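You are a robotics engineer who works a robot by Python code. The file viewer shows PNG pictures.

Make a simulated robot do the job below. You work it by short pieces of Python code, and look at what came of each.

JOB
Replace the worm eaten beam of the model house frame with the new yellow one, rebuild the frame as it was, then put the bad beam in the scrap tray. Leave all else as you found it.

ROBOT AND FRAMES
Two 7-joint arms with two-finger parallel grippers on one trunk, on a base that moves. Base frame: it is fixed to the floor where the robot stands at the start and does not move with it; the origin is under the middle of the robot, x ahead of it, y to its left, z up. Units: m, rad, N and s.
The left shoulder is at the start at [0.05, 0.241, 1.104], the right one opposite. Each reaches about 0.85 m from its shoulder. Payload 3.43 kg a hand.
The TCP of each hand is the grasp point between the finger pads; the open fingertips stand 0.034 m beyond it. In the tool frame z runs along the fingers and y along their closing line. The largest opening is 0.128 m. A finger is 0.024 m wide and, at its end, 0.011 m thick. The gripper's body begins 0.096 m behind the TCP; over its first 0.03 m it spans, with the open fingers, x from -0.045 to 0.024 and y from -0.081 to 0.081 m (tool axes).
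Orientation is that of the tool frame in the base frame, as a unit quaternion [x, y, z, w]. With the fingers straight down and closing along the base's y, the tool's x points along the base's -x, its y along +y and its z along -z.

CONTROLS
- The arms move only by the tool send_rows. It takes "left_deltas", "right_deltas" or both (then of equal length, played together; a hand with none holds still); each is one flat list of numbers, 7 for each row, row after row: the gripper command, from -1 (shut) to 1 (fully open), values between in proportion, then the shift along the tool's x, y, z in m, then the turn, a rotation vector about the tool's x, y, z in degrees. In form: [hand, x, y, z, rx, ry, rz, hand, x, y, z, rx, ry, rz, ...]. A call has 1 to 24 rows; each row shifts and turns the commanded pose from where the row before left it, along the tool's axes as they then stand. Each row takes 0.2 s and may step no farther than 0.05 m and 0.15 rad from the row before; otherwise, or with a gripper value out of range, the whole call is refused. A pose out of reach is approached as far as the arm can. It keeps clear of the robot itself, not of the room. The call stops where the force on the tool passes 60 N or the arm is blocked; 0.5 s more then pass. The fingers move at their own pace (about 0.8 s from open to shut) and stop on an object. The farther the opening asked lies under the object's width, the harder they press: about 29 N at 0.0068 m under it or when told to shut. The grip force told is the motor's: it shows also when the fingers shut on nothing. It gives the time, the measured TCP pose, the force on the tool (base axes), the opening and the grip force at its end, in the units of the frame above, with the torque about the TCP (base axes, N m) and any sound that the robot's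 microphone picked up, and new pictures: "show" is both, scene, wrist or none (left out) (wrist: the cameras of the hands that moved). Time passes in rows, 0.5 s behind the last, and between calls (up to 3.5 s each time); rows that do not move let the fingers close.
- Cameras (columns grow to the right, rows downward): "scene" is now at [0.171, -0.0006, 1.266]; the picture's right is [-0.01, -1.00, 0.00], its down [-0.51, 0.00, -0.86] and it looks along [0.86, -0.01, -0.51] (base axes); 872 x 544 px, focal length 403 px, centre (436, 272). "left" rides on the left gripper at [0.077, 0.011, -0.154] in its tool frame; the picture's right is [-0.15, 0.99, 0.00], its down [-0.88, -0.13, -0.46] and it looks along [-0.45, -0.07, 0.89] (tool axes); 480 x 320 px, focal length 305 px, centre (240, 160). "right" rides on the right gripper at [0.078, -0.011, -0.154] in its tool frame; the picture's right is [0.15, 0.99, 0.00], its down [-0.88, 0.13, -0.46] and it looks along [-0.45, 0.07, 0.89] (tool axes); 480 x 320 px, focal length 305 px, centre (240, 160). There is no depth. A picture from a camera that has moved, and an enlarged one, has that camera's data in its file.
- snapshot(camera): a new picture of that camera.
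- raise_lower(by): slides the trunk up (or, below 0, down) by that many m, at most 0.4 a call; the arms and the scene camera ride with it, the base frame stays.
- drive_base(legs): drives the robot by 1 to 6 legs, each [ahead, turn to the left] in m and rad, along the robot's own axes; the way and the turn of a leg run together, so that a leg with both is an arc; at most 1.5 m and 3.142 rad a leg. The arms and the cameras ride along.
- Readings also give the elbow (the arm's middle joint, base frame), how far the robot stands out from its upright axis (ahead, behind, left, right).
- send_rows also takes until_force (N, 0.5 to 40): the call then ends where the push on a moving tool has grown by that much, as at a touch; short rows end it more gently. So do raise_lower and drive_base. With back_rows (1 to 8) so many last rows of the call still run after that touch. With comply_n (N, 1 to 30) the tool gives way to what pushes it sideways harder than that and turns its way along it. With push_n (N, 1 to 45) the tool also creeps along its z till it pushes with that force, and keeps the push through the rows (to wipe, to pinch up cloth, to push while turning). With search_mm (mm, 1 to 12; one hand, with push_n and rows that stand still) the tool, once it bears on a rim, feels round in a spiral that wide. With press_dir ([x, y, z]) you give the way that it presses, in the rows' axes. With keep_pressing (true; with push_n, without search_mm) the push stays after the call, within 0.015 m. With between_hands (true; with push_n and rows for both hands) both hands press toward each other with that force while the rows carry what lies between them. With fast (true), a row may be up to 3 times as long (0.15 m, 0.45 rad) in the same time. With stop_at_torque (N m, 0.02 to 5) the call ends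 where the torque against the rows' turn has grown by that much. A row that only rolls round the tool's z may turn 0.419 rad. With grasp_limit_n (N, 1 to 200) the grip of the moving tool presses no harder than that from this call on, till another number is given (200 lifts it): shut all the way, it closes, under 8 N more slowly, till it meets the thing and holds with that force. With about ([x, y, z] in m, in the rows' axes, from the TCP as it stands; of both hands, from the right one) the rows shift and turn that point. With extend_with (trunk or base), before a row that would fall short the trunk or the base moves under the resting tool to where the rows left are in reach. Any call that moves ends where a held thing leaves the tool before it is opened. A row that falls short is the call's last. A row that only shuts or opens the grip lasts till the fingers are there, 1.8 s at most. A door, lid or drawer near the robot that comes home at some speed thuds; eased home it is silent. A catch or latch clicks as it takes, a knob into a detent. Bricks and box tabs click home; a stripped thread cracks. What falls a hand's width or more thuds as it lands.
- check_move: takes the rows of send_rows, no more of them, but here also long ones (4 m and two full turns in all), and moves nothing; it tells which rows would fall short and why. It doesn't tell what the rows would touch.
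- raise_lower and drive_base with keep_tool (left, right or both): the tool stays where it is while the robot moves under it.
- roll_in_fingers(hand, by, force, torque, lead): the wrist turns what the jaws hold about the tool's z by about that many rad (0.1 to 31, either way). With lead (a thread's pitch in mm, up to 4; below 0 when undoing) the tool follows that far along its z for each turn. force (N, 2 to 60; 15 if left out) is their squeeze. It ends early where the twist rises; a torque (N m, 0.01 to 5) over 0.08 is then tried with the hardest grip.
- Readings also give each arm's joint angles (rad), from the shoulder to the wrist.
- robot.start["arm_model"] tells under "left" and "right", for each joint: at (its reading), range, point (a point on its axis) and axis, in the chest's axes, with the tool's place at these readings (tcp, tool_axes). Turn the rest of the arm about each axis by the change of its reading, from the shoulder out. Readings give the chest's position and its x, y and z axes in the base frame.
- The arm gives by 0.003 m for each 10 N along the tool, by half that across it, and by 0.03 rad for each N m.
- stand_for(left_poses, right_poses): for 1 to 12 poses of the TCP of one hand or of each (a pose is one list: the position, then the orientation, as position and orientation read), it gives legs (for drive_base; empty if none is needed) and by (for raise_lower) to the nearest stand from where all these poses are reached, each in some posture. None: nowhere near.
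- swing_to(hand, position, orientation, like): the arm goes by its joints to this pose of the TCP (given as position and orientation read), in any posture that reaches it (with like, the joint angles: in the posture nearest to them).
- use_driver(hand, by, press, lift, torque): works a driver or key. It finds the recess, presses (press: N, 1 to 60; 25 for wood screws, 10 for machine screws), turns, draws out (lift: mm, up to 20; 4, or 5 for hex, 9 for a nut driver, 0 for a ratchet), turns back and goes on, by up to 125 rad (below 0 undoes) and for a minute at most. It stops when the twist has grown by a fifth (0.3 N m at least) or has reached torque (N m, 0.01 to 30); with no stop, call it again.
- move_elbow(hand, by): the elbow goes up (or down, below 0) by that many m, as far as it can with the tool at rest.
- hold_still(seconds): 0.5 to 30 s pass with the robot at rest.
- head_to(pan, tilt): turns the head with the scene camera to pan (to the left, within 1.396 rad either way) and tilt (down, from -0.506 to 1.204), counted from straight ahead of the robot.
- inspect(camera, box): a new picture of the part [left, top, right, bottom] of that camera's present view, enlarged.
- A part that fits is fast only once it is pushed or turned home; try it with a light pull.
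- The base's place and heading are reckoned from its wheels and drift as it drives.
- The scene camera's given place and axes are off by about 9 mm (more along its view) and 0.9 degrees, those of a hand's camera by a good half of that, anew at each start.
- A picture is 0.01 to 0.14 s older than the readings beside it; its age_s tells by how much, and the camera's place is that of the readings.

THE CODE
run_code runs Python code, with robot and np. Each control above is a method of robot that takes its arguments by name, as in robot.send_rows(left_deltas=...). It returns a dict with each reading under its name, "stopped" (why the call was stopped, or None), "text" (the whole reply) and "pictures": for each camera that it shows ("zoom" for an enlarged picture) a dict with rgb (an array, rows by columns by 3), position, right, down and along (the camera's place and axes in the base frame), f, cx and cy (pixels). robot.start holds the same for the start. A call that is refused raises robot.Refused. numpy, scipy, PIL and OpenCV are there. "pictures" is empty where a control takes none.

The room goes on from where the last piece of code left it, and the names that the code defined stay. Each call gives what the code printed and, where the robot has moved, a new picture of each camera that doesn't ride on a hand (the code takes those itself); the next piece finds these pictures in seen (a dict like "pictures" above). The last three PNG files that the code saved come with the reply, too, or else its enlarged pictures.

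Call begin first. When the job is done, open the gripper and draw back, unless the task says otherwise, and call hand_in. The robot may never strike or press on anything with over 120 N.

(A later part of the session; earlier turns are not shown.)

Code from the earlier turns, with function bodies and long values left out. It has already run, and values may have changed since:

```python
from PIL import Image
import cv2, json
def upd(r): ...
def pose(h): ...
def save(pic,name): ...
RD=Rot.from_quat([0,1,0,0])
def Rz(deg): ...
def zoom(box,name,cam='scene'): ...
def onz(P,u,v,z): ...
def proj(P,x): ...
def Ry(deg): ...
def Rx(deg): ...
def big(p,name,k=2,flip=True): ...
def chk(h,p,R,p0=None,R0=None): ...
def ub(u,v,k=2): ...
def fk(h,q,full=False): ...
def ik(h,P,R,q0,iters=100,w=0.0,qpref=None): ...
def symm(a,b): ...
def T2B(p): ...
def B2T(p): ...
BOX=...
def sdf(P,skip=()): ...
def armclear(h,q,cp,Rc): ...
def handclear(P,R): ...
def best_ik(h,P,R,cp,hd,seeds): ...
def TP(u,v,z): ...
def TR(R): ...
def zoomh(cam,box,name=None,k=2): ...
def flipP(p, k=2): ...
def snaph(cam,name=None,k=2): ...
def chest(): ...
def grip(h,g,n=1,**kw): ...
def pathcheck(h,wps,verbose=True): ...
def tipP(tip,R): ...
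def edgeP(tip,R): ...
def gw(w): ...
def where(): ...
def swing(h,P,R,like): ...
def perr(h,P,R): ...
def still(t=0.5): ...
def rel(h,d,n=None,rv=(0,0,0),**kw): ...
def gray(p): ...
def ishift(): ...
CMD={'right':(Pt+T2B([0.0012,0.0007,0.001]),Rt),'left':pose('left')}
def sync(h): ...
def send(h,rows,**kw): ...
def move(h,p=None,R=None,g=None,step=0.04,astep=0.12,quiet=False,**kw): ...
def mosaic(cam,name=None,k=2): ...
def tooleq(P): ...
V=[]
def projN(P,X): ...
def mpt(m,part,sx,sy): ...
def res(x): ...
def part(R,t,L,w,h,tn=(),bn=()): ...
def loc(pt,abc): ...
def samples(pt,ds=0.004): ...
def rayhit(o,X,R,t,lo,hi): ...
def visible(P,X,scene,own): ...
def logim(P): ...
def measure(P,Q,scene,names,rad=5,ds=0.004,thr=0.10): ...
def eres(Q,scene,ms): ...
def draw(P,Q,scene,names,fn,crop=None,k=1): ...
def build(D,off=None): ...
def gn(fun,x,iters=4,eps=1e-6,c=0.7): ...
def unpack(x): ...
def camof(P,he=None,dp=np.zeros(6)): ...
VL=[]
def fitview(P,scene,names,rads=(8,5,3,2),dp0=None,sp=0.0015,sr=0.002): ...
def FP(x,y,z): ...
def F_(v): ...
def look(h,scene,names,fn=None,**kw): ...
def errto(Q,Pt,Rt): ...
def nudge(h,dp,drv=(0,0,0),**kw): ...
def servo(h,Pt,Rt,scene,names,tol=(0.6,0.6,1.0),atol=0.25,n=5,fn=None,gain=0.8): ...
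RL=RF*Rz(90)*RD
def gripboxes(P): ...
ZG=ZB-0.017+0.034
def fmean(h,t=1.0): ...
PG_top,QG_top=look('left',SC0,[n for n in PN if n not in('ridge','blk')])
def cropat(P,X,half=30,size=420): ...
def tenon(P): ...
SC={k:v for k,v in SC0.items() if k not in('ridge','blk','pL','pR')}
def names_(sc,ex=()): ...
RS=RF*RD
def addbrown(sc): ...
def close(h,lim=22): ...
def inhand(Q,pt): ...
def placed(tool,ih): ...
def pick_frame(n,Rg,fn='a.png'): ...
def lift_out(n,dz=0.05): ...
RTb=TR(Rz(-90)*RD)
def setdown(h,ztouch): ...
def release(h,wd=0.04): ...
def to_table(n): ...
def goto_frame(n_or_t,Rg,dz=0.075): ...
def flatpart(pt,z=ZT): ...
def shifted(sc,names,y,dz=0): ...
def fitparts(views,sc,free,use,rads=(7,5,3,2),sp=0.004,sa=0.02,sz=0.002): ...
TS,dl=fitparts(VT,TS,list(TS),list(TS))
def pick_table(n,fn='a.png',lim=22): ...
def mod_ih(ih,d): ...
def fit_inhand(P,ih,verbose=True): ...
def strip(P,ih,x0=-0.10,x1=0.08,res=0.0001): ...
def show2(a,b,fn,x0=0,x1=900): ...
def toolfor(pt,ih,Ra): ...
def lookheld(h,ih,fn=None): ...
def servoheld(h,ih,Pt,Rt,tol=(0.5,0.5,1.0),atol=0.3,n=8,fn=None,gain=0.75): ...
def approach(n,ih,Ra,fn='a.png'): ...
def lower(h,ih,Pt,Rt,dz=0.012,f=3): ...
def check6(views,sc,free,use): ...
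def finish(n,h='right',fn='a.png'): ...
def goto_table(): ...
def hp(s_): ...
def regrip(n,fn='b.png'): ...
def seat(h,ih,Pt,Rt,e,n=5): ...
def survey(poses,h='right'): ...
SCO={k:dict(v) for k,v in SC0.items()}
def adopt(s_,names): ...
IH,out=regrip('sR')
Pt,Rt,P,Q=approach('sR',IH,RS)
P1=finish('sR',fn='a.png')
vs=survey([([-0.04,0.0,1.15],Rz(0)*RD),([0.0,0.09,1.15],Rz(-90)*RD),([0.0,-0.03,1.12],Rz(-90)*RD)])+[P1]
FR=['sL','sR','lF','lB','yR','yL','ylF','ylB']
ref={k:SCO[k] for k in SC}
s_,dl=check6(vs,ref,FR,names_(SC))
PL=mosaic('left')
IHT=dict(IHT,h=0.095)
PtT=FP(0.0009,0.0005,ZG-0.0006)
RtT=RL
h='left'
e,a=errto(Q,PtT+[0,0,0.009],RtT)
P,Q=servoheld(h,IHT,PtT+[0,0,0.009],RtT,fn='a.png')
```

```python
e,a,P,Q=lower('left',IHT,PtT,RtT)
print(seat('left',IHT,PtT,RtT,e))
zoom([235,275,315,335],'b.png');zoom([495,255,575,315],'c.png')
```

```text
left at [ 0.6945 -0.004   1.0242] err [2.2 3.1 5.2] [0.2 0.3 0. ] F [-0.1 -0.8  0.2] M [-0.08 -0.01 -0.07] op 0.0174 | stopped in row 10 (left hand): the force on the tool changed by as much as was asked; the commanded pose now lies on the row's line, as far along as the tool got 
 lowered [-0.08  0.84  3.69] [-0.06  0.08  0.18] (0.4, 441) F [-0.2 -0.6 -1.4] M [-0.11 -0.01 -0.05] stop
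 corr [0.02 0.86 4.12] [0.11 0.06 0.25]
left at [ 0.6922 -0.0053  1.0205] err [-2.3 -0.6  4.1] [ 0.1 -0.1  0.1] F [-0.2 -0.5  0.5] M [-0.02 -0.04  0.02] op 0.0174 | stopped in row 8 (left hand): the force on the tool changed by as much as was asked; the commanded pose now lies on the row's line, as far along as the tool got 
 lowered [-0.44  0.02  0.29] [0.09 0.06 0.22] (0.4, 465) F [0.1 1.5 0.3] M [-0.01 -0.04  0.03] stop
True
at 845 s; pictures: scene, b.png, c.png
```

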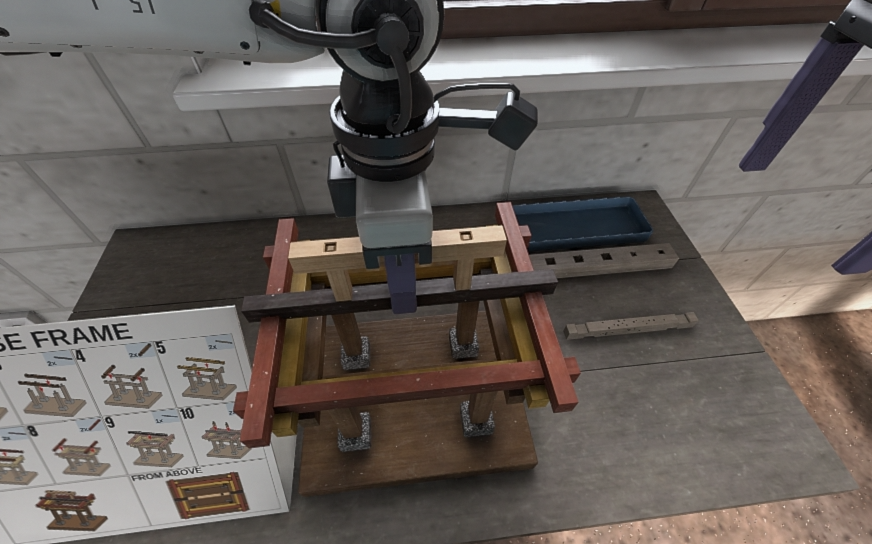

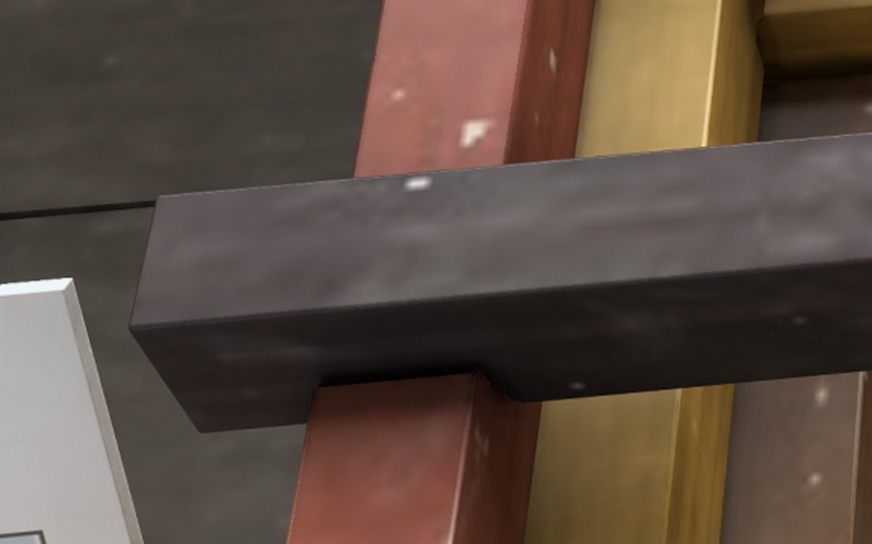

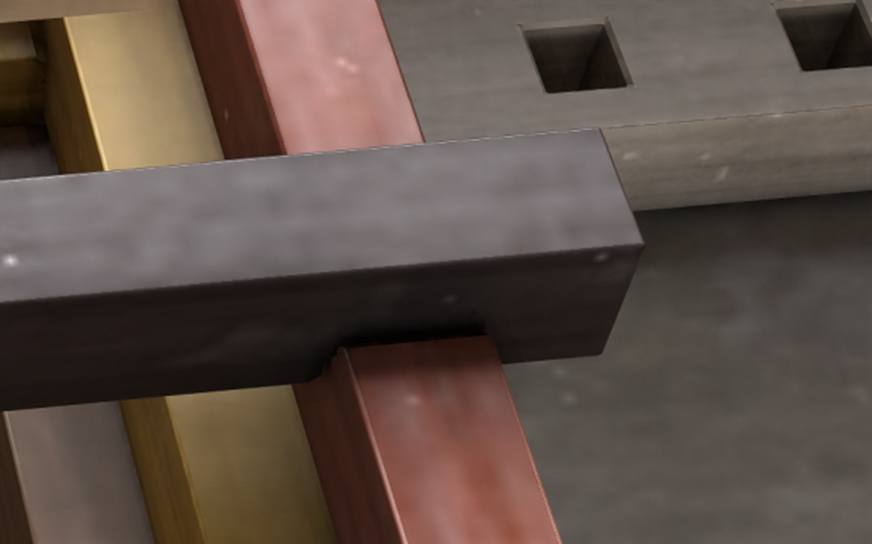

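```python
grip('left',gw(0.024));grip('left',gw(0.06));print(fmean('left'))
r=move('left',CMD['left'][0]+[0,0,0.13],None,step=0.01,until_force=4)
SC=dict(SCO)
vl=survey([([0.0,0.0,1.16],Rz(90)*RD),([-0.05,0.02,1.17],Rz(10)*RD),([0.05,0.0,1.17],Rz(170)*RD)],'left')
move('left',TP(0.55,0.38,1.2),TR(Rz(90)*RD),step=0.03,astep=0.1,quiet=True)
vr=survey([([0.0,0.08,1.17],Rz(-90)*RD),([-0.05,0.04,1.15],Rz(-45)*RD),([0.05,0.06,1.16],Rz(-135)*RD)])
move('right',TP(0.68,-0.36,1.14),RTb,step=0.03,astep=0.1,quiet=True)
ALL=['ridge','blk']+FR
s_,dl=check6(vl+vr,SCO,ALL,names_(SCO));print((dl[:,:3]*1000).round(2))
print('as found, same measure:');s0_,dl0=check6([VL[0],VL[1],VL[3],V[0],V[2],V[4]],SCO,ALL,names_(SCO));print((dl0[:,:3]*1000).round(2))
draw(vr[1],camof(vr[1],None,dl[4]),SCO,names_(SCO),'c.png')
zoom([225,195,420,455],'a.png'); zoom([410,195,595,425],'b.png')
```

```text
(array([ 0.1, -0.3,  0.2]), array([0.  , 0.  , 0.02]), 0.0598, 0.0)
left at [ 0.6925 -0.0068  1.1508] err [ 0.3 -1.5  0.3] [-0.1 -0.1 -0. ] F [0.  0.  0.4] M [ 0.02 -0.01  0.  ] op 0.0598 | None 
left at [0.5578 0.3712 1.1989] err [ 7.8 -8.8 -1.1] [-0.2  0.1  1.8] F [ 0.2 -0.1 -0.3] M [ 0.01  0.01 -0.02] op 0.12 | None SHORT
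   ridge mm [0.9  0.28 0.07] deg [ 0.05 -0.19  0.15] sd mm [0.15 0.22 0.33]
   blk mm [0.97 0.34 0.53] deg [0.09 0.07 0.14] sd mm [0.14 0.29 0.35]
   sL mm [0.92 0.51 0.27] deg [ 0.64 -0.05  0.06] sd mm [0.3  0.17 0.39]
   sR mm [ 0.81  0.   -0.44] deg [-0.84 -0.17  0.18] sd mm [0.62 0.37 0.62]
   lF mm [ 0.62 -0.03  0.05] deg [0.07 0.86 0.02] sd mm [0.13 0.35 0.36]
   lB mm [0.72 0.15 0.22] deg [ 0.11 -0.35  0.03] sd mm [0.14 0.32 0.36]
   yR mm [ 0.26  0.14 -0.28] deg [-0.33 -0.27  0.28] sd mm [0.37 0.33 0.63]
   yL mm [0.57 0.49 0.16] deg [0.51 0.02 0.03] sd mm [0.27 0.18 0.5 ]
   ylF mm [ 0.49 -0.02 -3.15] deg [-0.12  0.07  0.01] sd mm [0.17 3.   0.81]
   ylB mm [ 0.13 -0.    0.76] deg [0.1  0.24 0.02] sd mm [0.15 3.   0.7 ]
[[-1.25  0.34 -2.14]
 [-1.13  0.23 -0.96]
 [-0.07 -1.16 -0.64]
 [ 0.99 -0.54 -0.34]
 [-0.11  0.31  0.93]
 [ 1.01 -0.5   0.75]]
as found, same measure:
   ridge mm [-0.17  0.08  0.26] deg [ 0.04 -0.21 -0.05] sd mm [0.15 0.22 0.33]
   blk mm [0.02 0.2  0.48] deg [ 0.03  0.21 -0.02] sd mm [0.13 0.25 0.34]
   sL mm [0.1  0.13 0.31] deg [ 0.51 -0.13 -0.06] sd mm [0.28 0.16 0.38]
   sR mm [-0.36 -0.44 -0.5 ] deg [-0.84 -0.18  0.04] sd mm [0.6  0.37 0.59]
   lF mm [-0.05  0.16  0.01] deg [ 0.    0.87 -0.02] sd mm [0.13 0.34 0.36]
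   lB mm [ 0.04 -0.16  0.3 ] deg [ 0.13 -0.3  -0.02] sd mm [0.14 0.3  0.36]
   yR mm [-0.27 -0.24 -0.22] deg [-0.56 -0.22  0.16] sd mm [0.35 0.36 0.66]
   yL mm [0.23 0.14 0.18] deg [ 0.58 -0.03 -0.08] sd mm [0.27 0.18 0.48]
   ylF mm [-0.26  0.11  0.7 ] deg [-0.09 -0.4  -0.03] sd mm [0.17 0.52 0.85]
   ylB mm [-0.01  0.09  0.82] deg [ 0.08  0.17 -0.04] sd mm [0.15 0.47 0.7 ]
[[-0.82  0.28 -1.46]
 [-0.1   0.07 -0.31]
 [-0.03  0.1  -0.38]
 [-0.14  0.16 -0.22]
 [ 0.37 -0.67  0.31]
 [ 0.42  0.42 -0.26]]
at 884 s; pictures: scene, c.png, a.png, b.png
```

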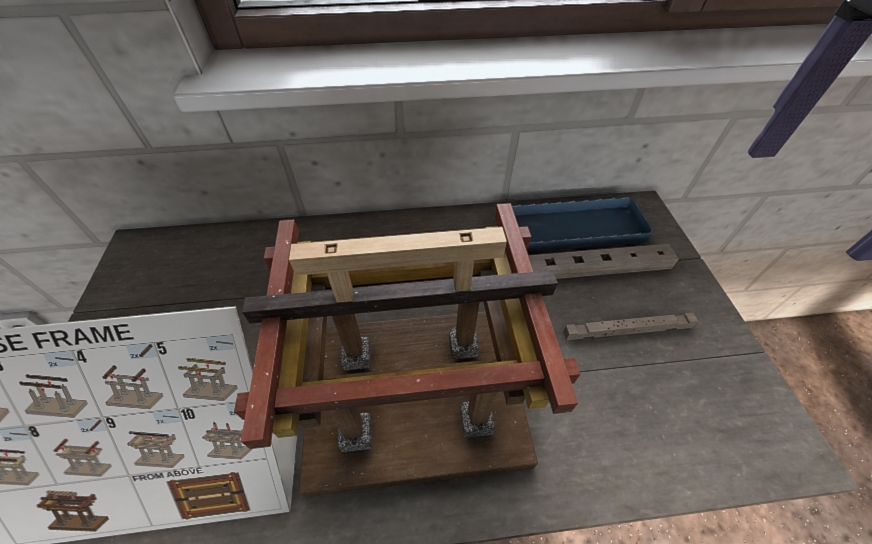

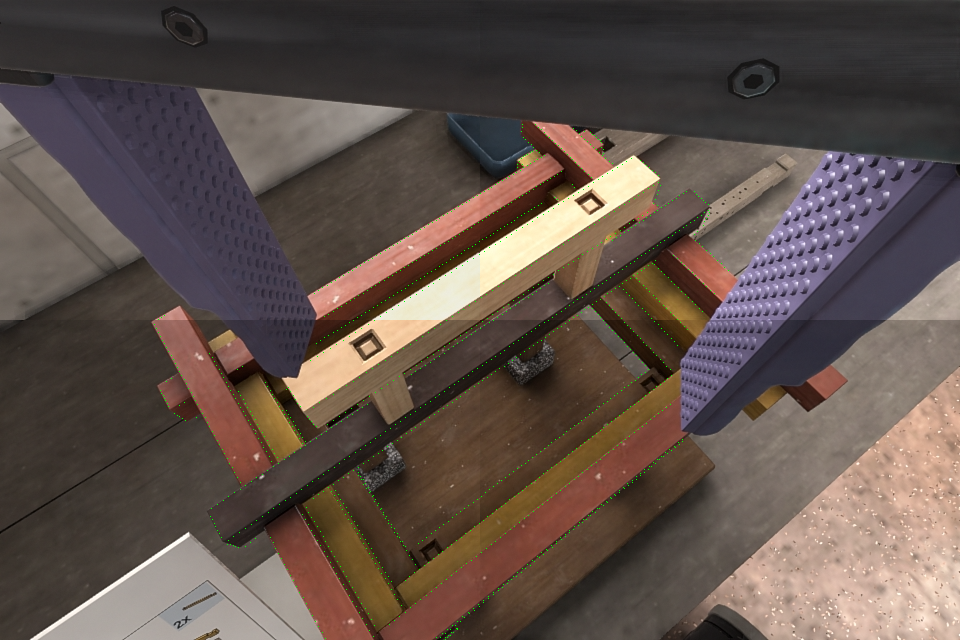

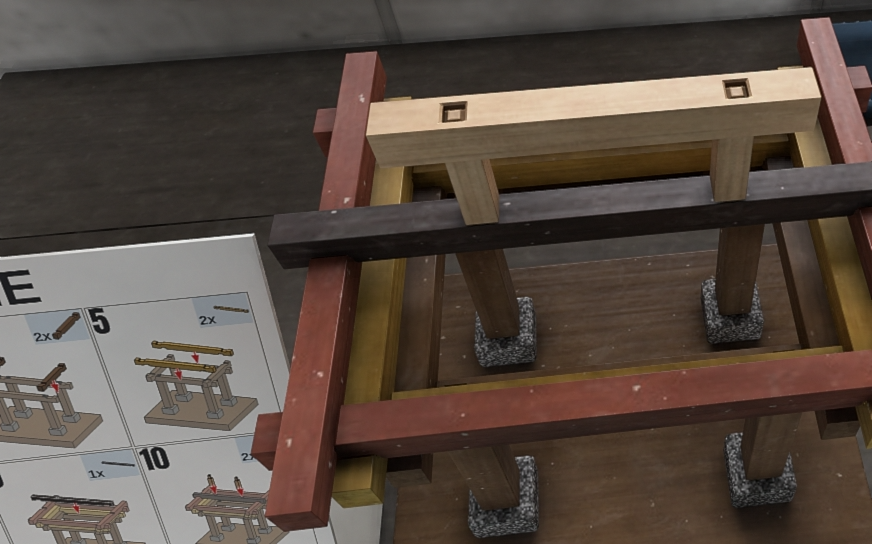

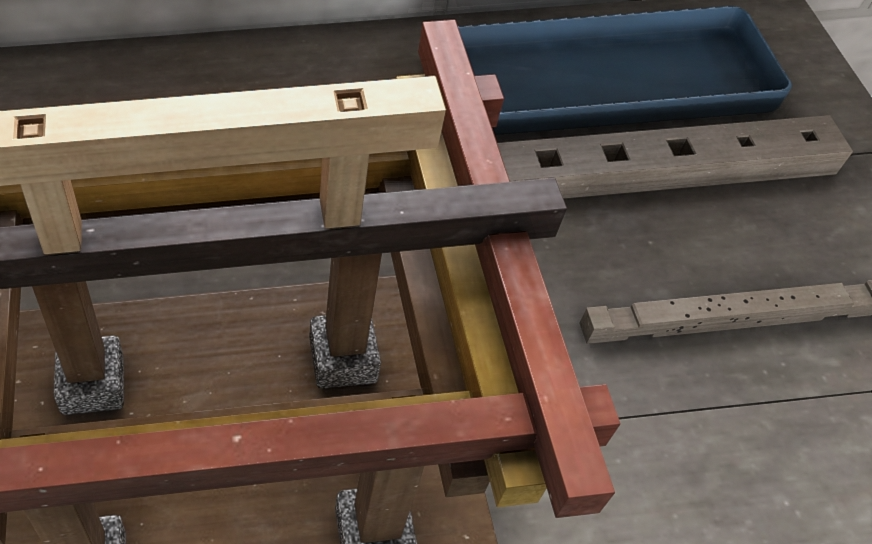

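```python
move('right',TP(0.74,-0.38,1.0),RTb,step=0.03,quiet=True)
move('right',TP(0.84,-0.37,0.93),TR(Rz(-90)*Rx(15)*RD),step=0.03);still(0.5);A=mosaic('right','a.png');A=camof(A)
move('right',TP(0.80,-0.37,0.90),TR(Rz(0)*Ry(-20)*RD),step=0.03);still(0.5);B=mosaic('right','b.png');B=camof(B)
```

```text
right at [ 0.8413 -0.371   0.9265] err [ 1.3 -1.  -3.5] [0.2 0.5 0.2] F [-0.1  0.5 -1.1] M [ 0.01 -0.    0.01] op 0.1197 | None 
right at [ 0.8001 -0.3707  0.8974] err [ 0.1 -0.7 -2.6] [0.1 0.1 0.5] F [-0.4  0.7  0.5] M [ 0.   -0.04 -0.06] op 0.1197 | None
at 891 s; pictures: scene, a.png, b.png
```

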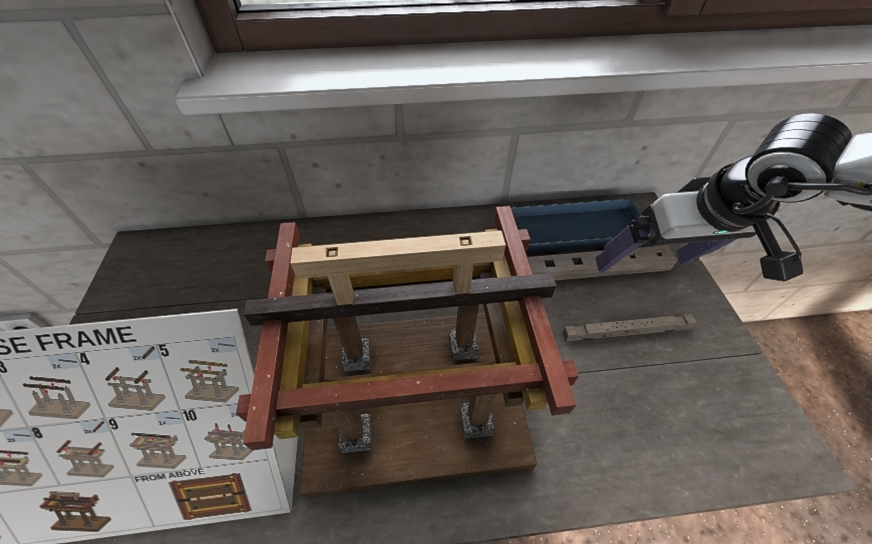

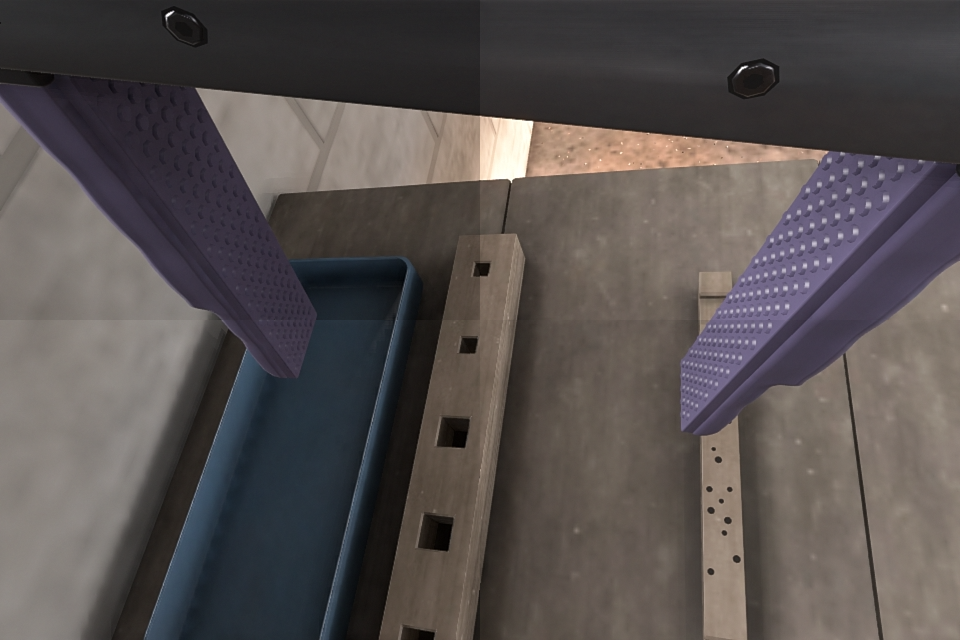

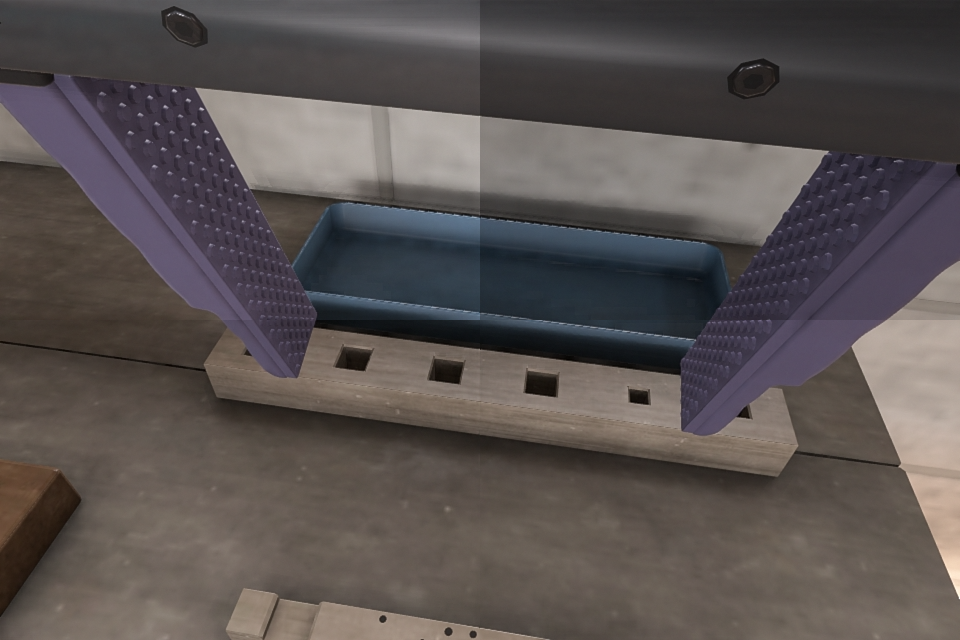

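```python
for z in (0.745,0.75,0.755):
    print(z,'A front rim',[B2T(onz(A,*uv,z))[:2] for uv in[(400,310),(322,630)]],'B front rim',[B2T(onz(B,*uv,z))[:2] for uv in[(320,292),(690,341)]])
    print('   A back rim',[B2T(onz(A,*uv,z))[:2] for uv in[(243,360),(146,635)]],'B back rim',[B2T(onz(B,*uv,z))[:2] for uv in[(345,202),(700,241)]])
    print('   right rim',B2T(onz(A,350,257,z))[:2],B2T(onz(B,726,275,z))[:2],'left rim',B2T(onz(B,310,237,z))[:2])
print('wall',B2T(onz(B,300,195,0.72)),B2T(onz(B,750,243,0.72)))
BOX['table']=[0.49,1.13,-0.60,0.61,0.685,0.72];BOX['tray']=[0.97,1.09,-0.52,-0.21,0.7,0.75];BOX['rack']=[0.89,0.935,-0.54,-0.2,0.7,0.75];BOX['frame'][5]=0.995
for tilt in (15,20,25):
    R=Rz(-90)*Rx(tilt)*RD;P=np.array([1.025,-0.365,0.745])-R.apply([0,0,0.021]);print(tilt,R.apply([0,0,1]),P,handclear(P,R))
    for cp,hd in [((0.289,-0.004,1.15),28),((0.289,-0.004,1.12),35)]:
        print('  ',cp,hd,[(a,b,c,d.round(2)) for a,b,c,d in best_ik('right',P,R,np.array(cp),hd,[[1.4,1.1,-1.8,1.2,-1.5,1.0,-1.0]])])
```

```text
0.745 A front rim [array([ 0.9666, -0.4757]), array([ 0.9668, -0.2841])] B front rim [array([ 0.9696, -0.2413]), array([ 0.9685, -0.4827])]
   A back rim [array([ 1.0758, -0.4355]), array([ 1.0747, -0.2654])] B back rim [array([ 1.0783, -0.2239]), array([ 1.0813, -0.5016])]
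   right rim [ 1.0161 -0.519 ] [ 1.0422 -0.5154] left rim [ 1.0276 -0.2135]
0.75 A front rim [array([ 0.9639, -0.4729]), array([ 0.9641, -0.2843])] B front rim [array([ 0.9642, -0.244 ]), array([ 0.963 , -0.4808])]
   A back rim [array([ 1.0714, -0.4334]), array([ 1.0703, -0.2659])] B back rim [array([ 1.0708, -0.2269]), array([ 1.0738, -0.4994])]
   right rim [ 1.0127 -0.5156] [ 1.0354 -0.5129] left rim [ 1.0211 -0.2166]
0.755 A front rim [array([ 0.9612, -0.4702]), array([ 0.9614, -0.2845])] B front rim [array([ 0.9588, -0.2466]), array([ 0.9576, -0.4789])]
   A back rim [array([ 1.067 , -0.4312]), array([ 1.0659, -0.2663])] B back rim [array([ 1.0634, -0.2298]), array([ 1.0662, -0.4971])]
   right rim [ 1.0092 -0.5121] [ 1.0286 -0.5104] left rim [ 1.0146 -0.2198]
wall [ 1.1185 -0.1675  0.72  ] [ 1.1246 -0.5544  0.72  ]
15 [ 0.2588  0.     -0.9659] [ 1.0196 -0.365   0.7653] (np.float64(0.05442209782381338), 'sill')
   (0.289, -0.004, 1.15) 28 [(0.029, 'sill', 0.77, array([ 1.31,  1.23, -1.8 ,  0.94, -1.4 ,  0.88, -1.38]))]
   (0.289, -0.004, 1.12) 35 [(0.029, 'sill', 0.74, array([ 1.39,  1.48, -1.83,  1.1 , -1.43,  0.91, -1.35]))]
20 [ 0.342   0.     -0.9397] [ 1.0178 -0.365   0.7647] (np.float64(0.06307092482280342), 'sill')
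   (0.289, -0.004, 1.15) 28 [(0.049, 'sill', 0.74, array([ 1.32,  1.3 , -1.83,  1.07, -1.49,  0.76, -1.28]))]
   (0.289, -0.004, 1.12) 35 [(0.049, 'sill', 0.71, array([ 1.39,  1.55, -1.86,  1.21, -1.52,  0.8 , -1.26]))]
25 [ 0.4226  0.     -0.9063] [ 1.0161 -0.365   0.764 ] (np.float64(0.0697090427835866), 'sill')
   (0.289, -0.004, 1.15) 28 [(0.068, 'sill', 0.71, array([ 1.32,  1.35, -1.86,  1.18, -1.6 ,  0.64, -1.16]))]
   (0.289, -0.004, 1.12) 35 [(0.068, 'sill', 0.68, array([ 1.39,  1.6 , -1.88,  1.31, -1.62,  0.69, -1.16]))]
at 891 s; pictures: none, as the robot has not moved
```

```python
move('right',TP(0.77,-0.38,0.90),RTb,step=0.03,astep=0.1,quiet=True)
h='right';pt=TS['yR'];tgt=pt['t']+[0,0,0.020]
grip(h,gw(0.04));move(h,tgt+[0,0,0.05],RTb,step=0.02,quiet=True);still(0.5)
P,Q=look(h,TS,['yR']);e,a=errto(Q,tgt,RTb);print(F_(e*1000),P['q']);assert np.abs(e[:2]).max()<0.007
r=nudge(h,-e,-0.6*a,step=0.006,until_force=4);still(0.5)
P,Q=servo(h,tgt,RTb,TS,['yR'],tol=(1,1.5,1),atol=0.5,n=3)
close(h,15)
move(h,CMD[h][0]+[0,0,0.02],None,step=0.005,quiet=True);move(h,TP(0.80,-0.37,0.85),None,step=0.02)
r=upd(robot.drive_base(legs=[[0,np.radians(25)]],keep_tool='right'));print(r['stopped'],where())
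r=upd(robot.raise_lower(by=-0.05,keep_tool='right'));print(r['stopped'],where(),B2T(pose('right')[0]),B2T(pose('left')[0]),r['right_joint angles'])
sync('right');sync('left')
r=upd(robot.head_to(pan=-0.85,tilt=0.8))
Rtray=TR(Rz(-90)*Rx(17)*RD);Ptray=TP(1.022,-0.366,0.75)-Rtray.apply([0,0,0.02])
pathcheck('right',[(TP(0.92,-0.366,0.83),Rtray),(Ptray-Rtray.apply([0,0,0.045]),Rtray),(Ptray,Rtray)])
```

```text
[ 1.6567 -0.0804 46.9891] (0.16, 122, array([0.27, 1.01, 1.08]))
 servo [-1.48 -0.91 -0.92] [ 0.22 -0.26  0.1 ] (0.37, 106, array([0.3 , 1.48, 1.18]))
 servo [ 1.04  0.48 -0.27] [-0.13  0.33  0.01] (0.11, 108, array([0.28, 1.48, 1.09]))
 servo [-0.38 -0.44 -0.09] [-0.13  0.34 -0.01] (0.17, 107, array([0.29, 1.48, 1.11]))
 closed (array([-0.1,  0.4,  0.4]), array([-0.02,  0.01, -0.02])) -> (array([-0.2,  0.7,  0.9]), array([-0.03,  0.01,  0.  ]), 0.0174, 14.1)
right at [ 0.8023 -0.374   0.8478] err [ 2.3 -4.  -2.2] [-0.1  0.2  0.1] F [ 0.3 -0.2 -0.7] M [-0.    0.04  0.01] op 0.0174 | None 
None (array([ 0.2896, -0.0031,  1.2014]), np.float64(27.850862499205917))
None (array([ 0.2883, -0.0021,  1.1551]), np.float64(27.850862499205917)) [ 0.8051 -0.3703  0.8482] [0.3709 0.4494 1.1508] [1.531, 1.82, -1.768, 1.815, -1.614, 1.34, -1.1]
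to [ 0.92  -0.366  0.83 ] arm 0.115 sill hand 0.091 frame ikerr 0.0000 [ 1.52  1.65 -1.84  1.61 -1.73  0.99 -1.06]
to [ 1.003  -0.366   0.8122] arm 0.037 sill hand 0.026 sill ikerr 0.0000 [ 1.48  1.37 -1.87  1.16 -1.52  0.92 -1.27]
to [ 1.0162 -0.366   0.7691] arm 0.037 sill hand 0.028 sill ikerr 0.0000 [ 1.36  1.25 -1.88  1.   -1.4   0.82 -1.35]
at 920 s; pictures: scene
```

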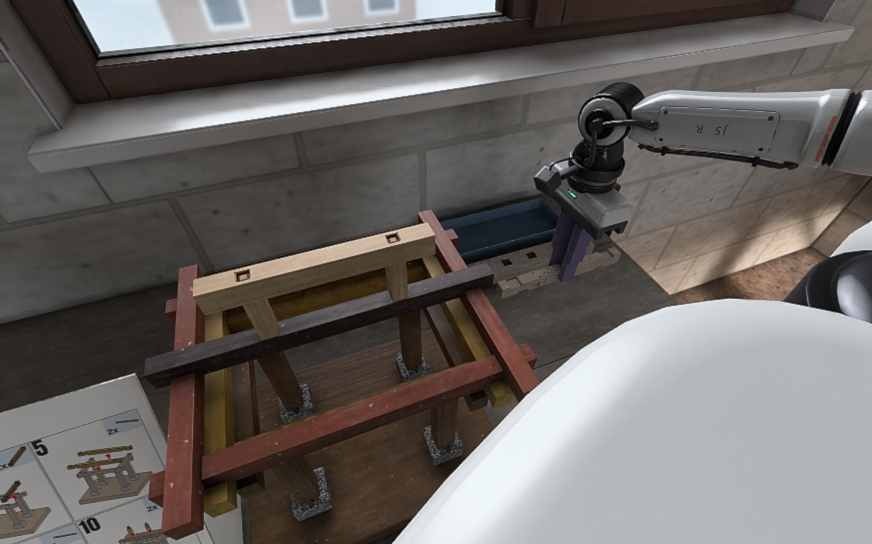

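```python
move('right',TP(0.92,-0.366,0.835),Rtray,step=0.02,astep=0.06)
move('right',Ptray-Rtray.apply([0,0,0.052]),Rtray,step=0.01,until_force=5);still(0.5)
A=mosaic('right');Q=camof(A);im=A['rgb'].copy()
rim=np.array([TP(u,v,0.75) for u in(0.964,1.072) for v in np.arange(-0.515,-0.217,0.005)]+[TP(u,v,0.75) for v in(-0.515,-0.217) for u in np.arange(0.964,1.072,0.005)])
for u in projN(Q,rim): cv2.circle(im,(int(u[0]),int(u[1])),1,(0,255,0),-1)
zoom([420,110,660,290],'b.png');Image.fromarray(im).save('a.png')
```

```text
right at [ 0.9191 -0.3655  0.833 ] err [-0.9  0.5 -2. ] [-0.1 -0.1  0.1] F [ 0.6  0.4 -0.2] M [-0.02 -0.01 -0.03] op 0.0174 | None 
right at [ 1.0009 -0.3674  0.8178] err [-0.  -1.4 -1.1] [ 0.  -0.1  0.1] F [ 0.4 -0.3 -0.3] M [ 0.02  0.02 -0.02] op 0.0174 | None
at 926 s; pictures: scene, b.png, a.png
```

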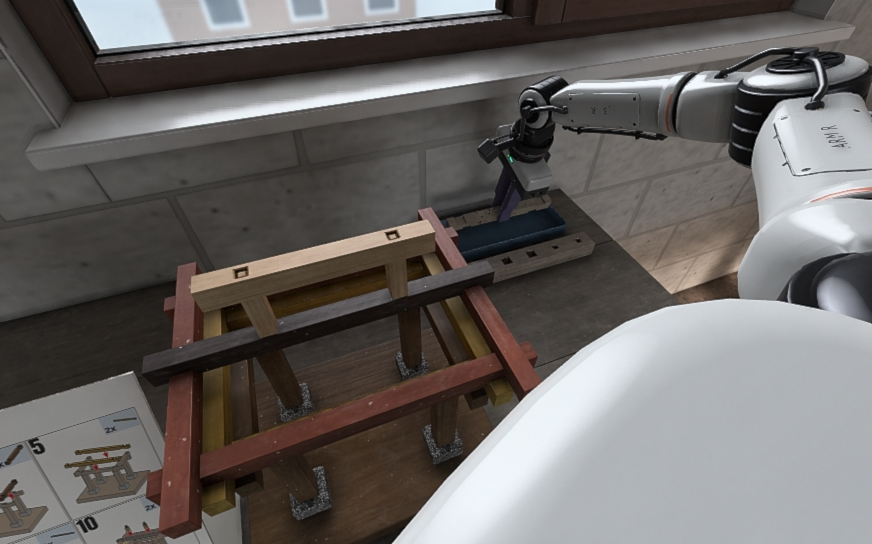

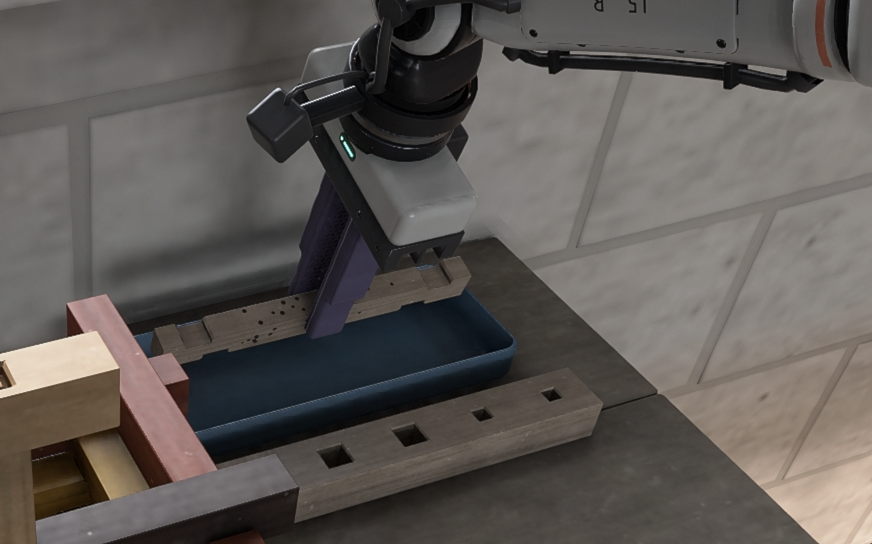

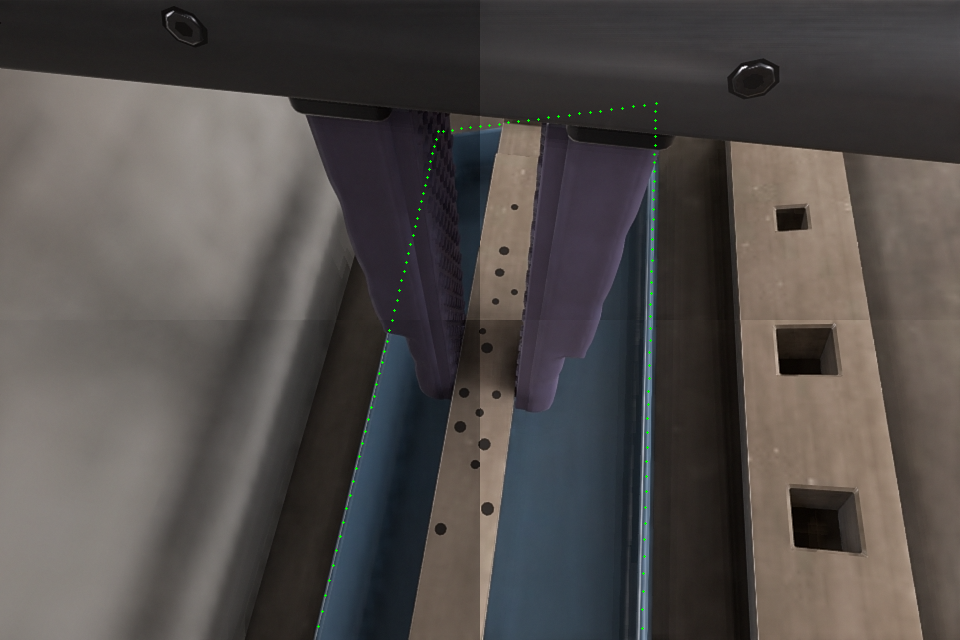

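```python
h='right'
r=move(h,Ptray+[0,0,0.005],Rtray,step=0.005,until_force=3);assert not r['stopped']
r=move(h,CMD[h][0]+[0,0,-0.016],None,step=0.001,until_force=2.5)
print(fmean(h));assert r['stopped'] and B2T(pose(h)[0])[2]<0.772
r=move(h,CMD[h][0]+[0,0,-0.0005],None,quiet=True)
grip(h,gw(0.022));grip(h,gw(0.03));print(fmean(h))
move(h,CMD[h][0]+[0,0,0.003],None,quiet=True);grip(h,gw(0.042))
move(h,CMD[h][0]-Rtray.apply([0,0,0.055]),None,step=0.008)
move(h,TP(0.90,-0.34,0.87),None,step=0.02);grip(h,1);still(0.5)
A=mosaic('right');zoom([420,170,620,300],'b.png');save(A,'a.png')
```

```text
right at [ 1.0145 -0.3668  0.773 ] err [-1.6 -0.8 -1.1] [ 0.  -0.1  0.1] F [-0.4 -0.5  0. ] M [-0.01  0.    0.01] op 0.0174 | None 
right at [ 1.0143 -0.3677  0.7667] err [-1.9 -1.7  8.6] [-0.1 -0.1  0.1] F [-0.2 -0.7  0.1] M [-0.03  0.02  0.01] op 0.0174 | stopped in row 9 (right hand): the force on the tool changed by as much as was asked; the commanded pose now lies on the row's line, as far along as the tool got 
(array([ 0. , -0.3, -0.6]), array([-0.01, -0.01,  0.02]), 0.0174, 13.6)
(array([0.1, 0.4, 0.2]), array([-0.  ,  0.05,  0.01]), 0.0297, 0.0)
right at [ 0.9985 -0.3692  0.8224] err [ 0.3 -1.5  0.6] [ 0.1 -0.1 -0.1] F [ 0.2 -0.4 -0.9] M [ 0.01 -0.03  0.  ] op 0.0415 | None 
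right at [ 0.8972 -0.34    0.8692] err [-2.8  0.  -0.8] [-0.1 -0.1 -0.2] F [0.  0.6 0.2] M [0.   0.02 0.02] op 0.0415 | None
at 941 s; pictures: scene, b.png, a.png
```

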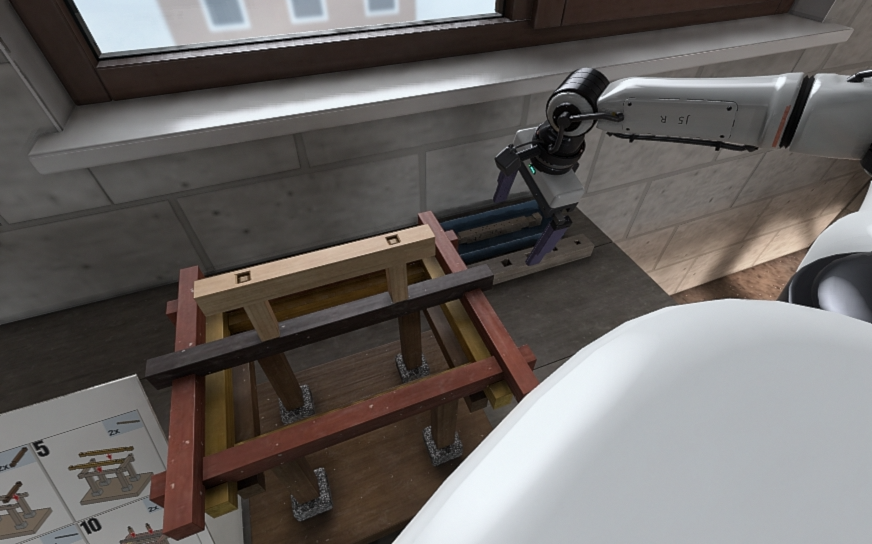

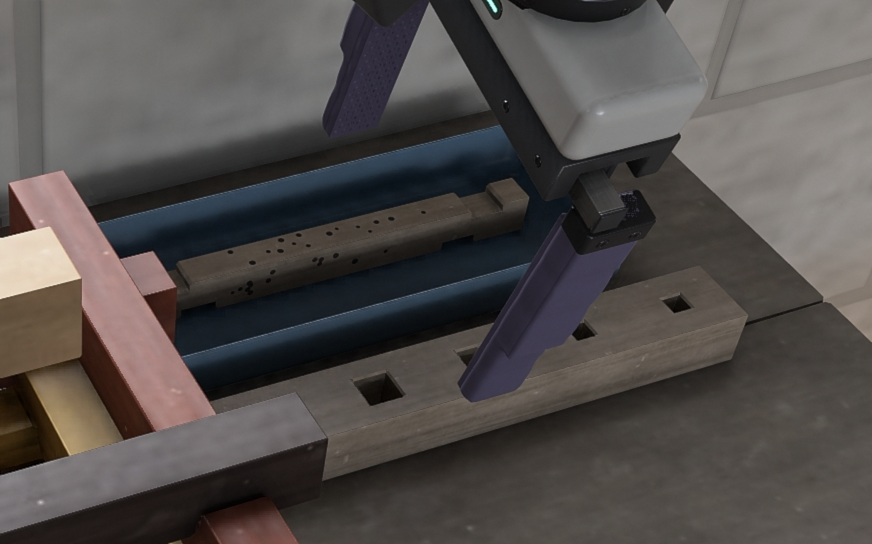

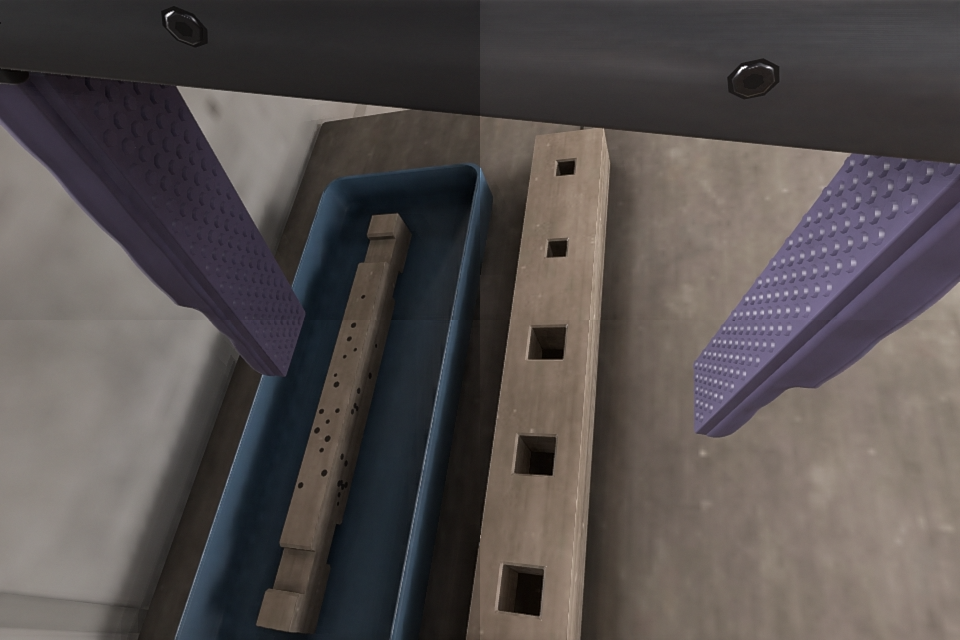

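```python
w=[(TP(0.80,-0.37,0.98),RTb),(TP(0.76,-0.33,1.14),RTb)]
pathcheck('right',w)
for p_,R_ in w: move('right',p_,R_,step=0.03,quiet=True)
r=upd(robot.raise_lower(by=0.045));sync('right');sync('left');print(B2T(pose('right')[0]),B2T(pose('left')[0]))
r=upd(robot.drive_base(legs=[[-0.12,0],[0,np.radians(-33)],[-0.08,0]]));print(r['stopped'],where(),r['left_opening'],r['right_opening'])
r=upd(robot.head_to(pan=0.0,tilt=0.68))
p=r['pictures']['scene'];c=projN(p,TP(0.69,-0.005,0.92))[0];print(c)
zoom([c[0]-170,c[1]-140,c[0]+190,c[1]+150],'a.png');zoom([c[0]+40,c[1]-110,c[0]+290,c[1]+40],'b.png')
```

```text
to [ 0.8  -0.37  0.98] arm 0.121 frame hand 0.068 frame ikerr 0.0000 [ 1.56  1.84 -1.37  1.84 -1.52  1.75 -1.08]
to [ 0.76 -0.33  1.14] arm 0.142 frame hand 0.117 ridge ikerr 0.0112 [ 0.74  1.93 -0.25  1.81 -1.16  1.99 -0.93]
[ 0.7619 -0.3297  1.1856] [0.37   0.4486 1.1944]
None (array([ 0.1035, -0.0502,  1.1995]), np.float64(-5.0950355737446085)) 0.12 0.1277
[369.0279 322.1125]
at 951 s; pictures: scene, a.png, b.png
```

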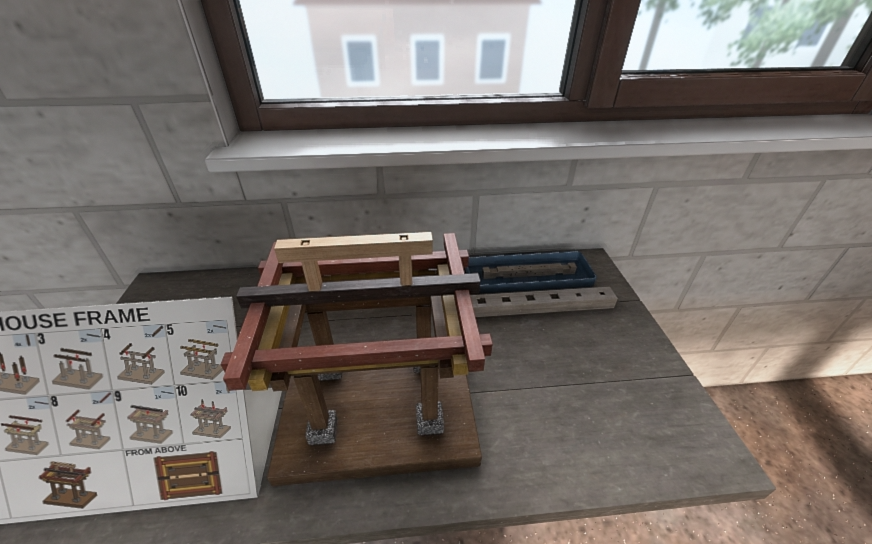

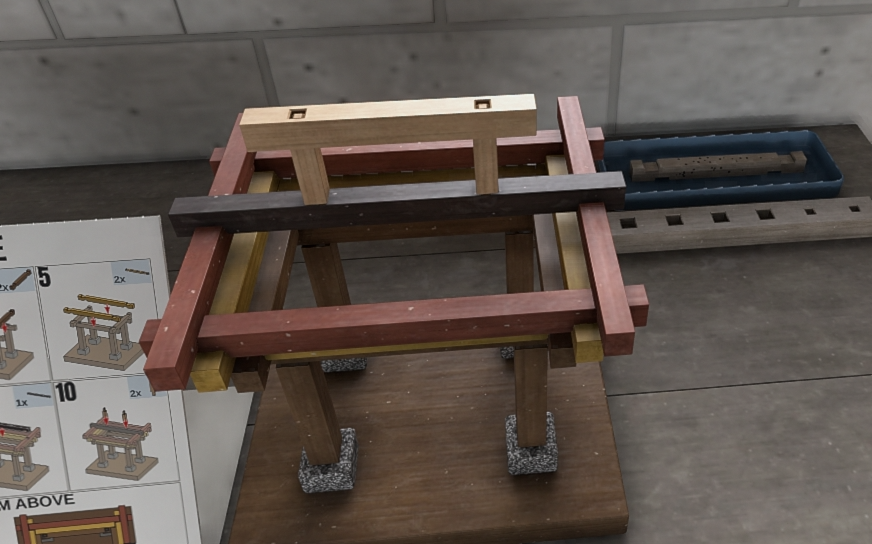

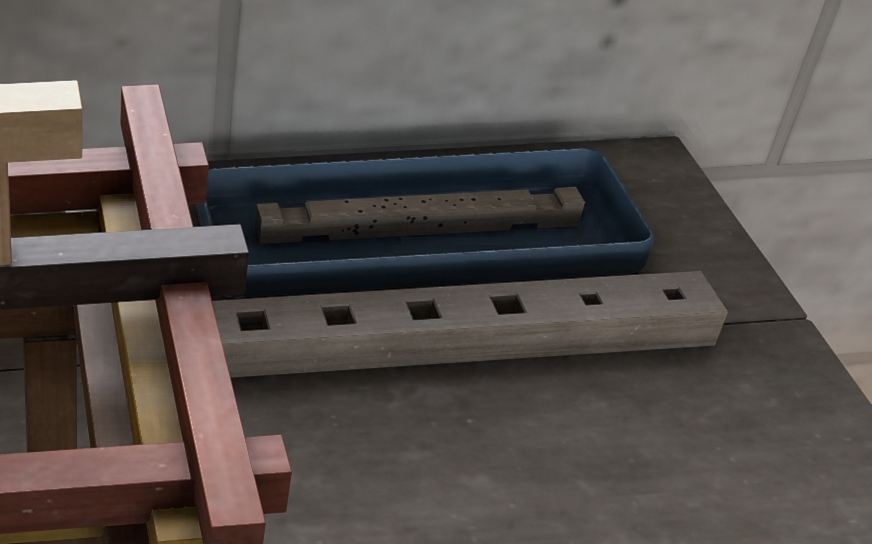

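Request:
hand_in()

```text
Handed in.
```

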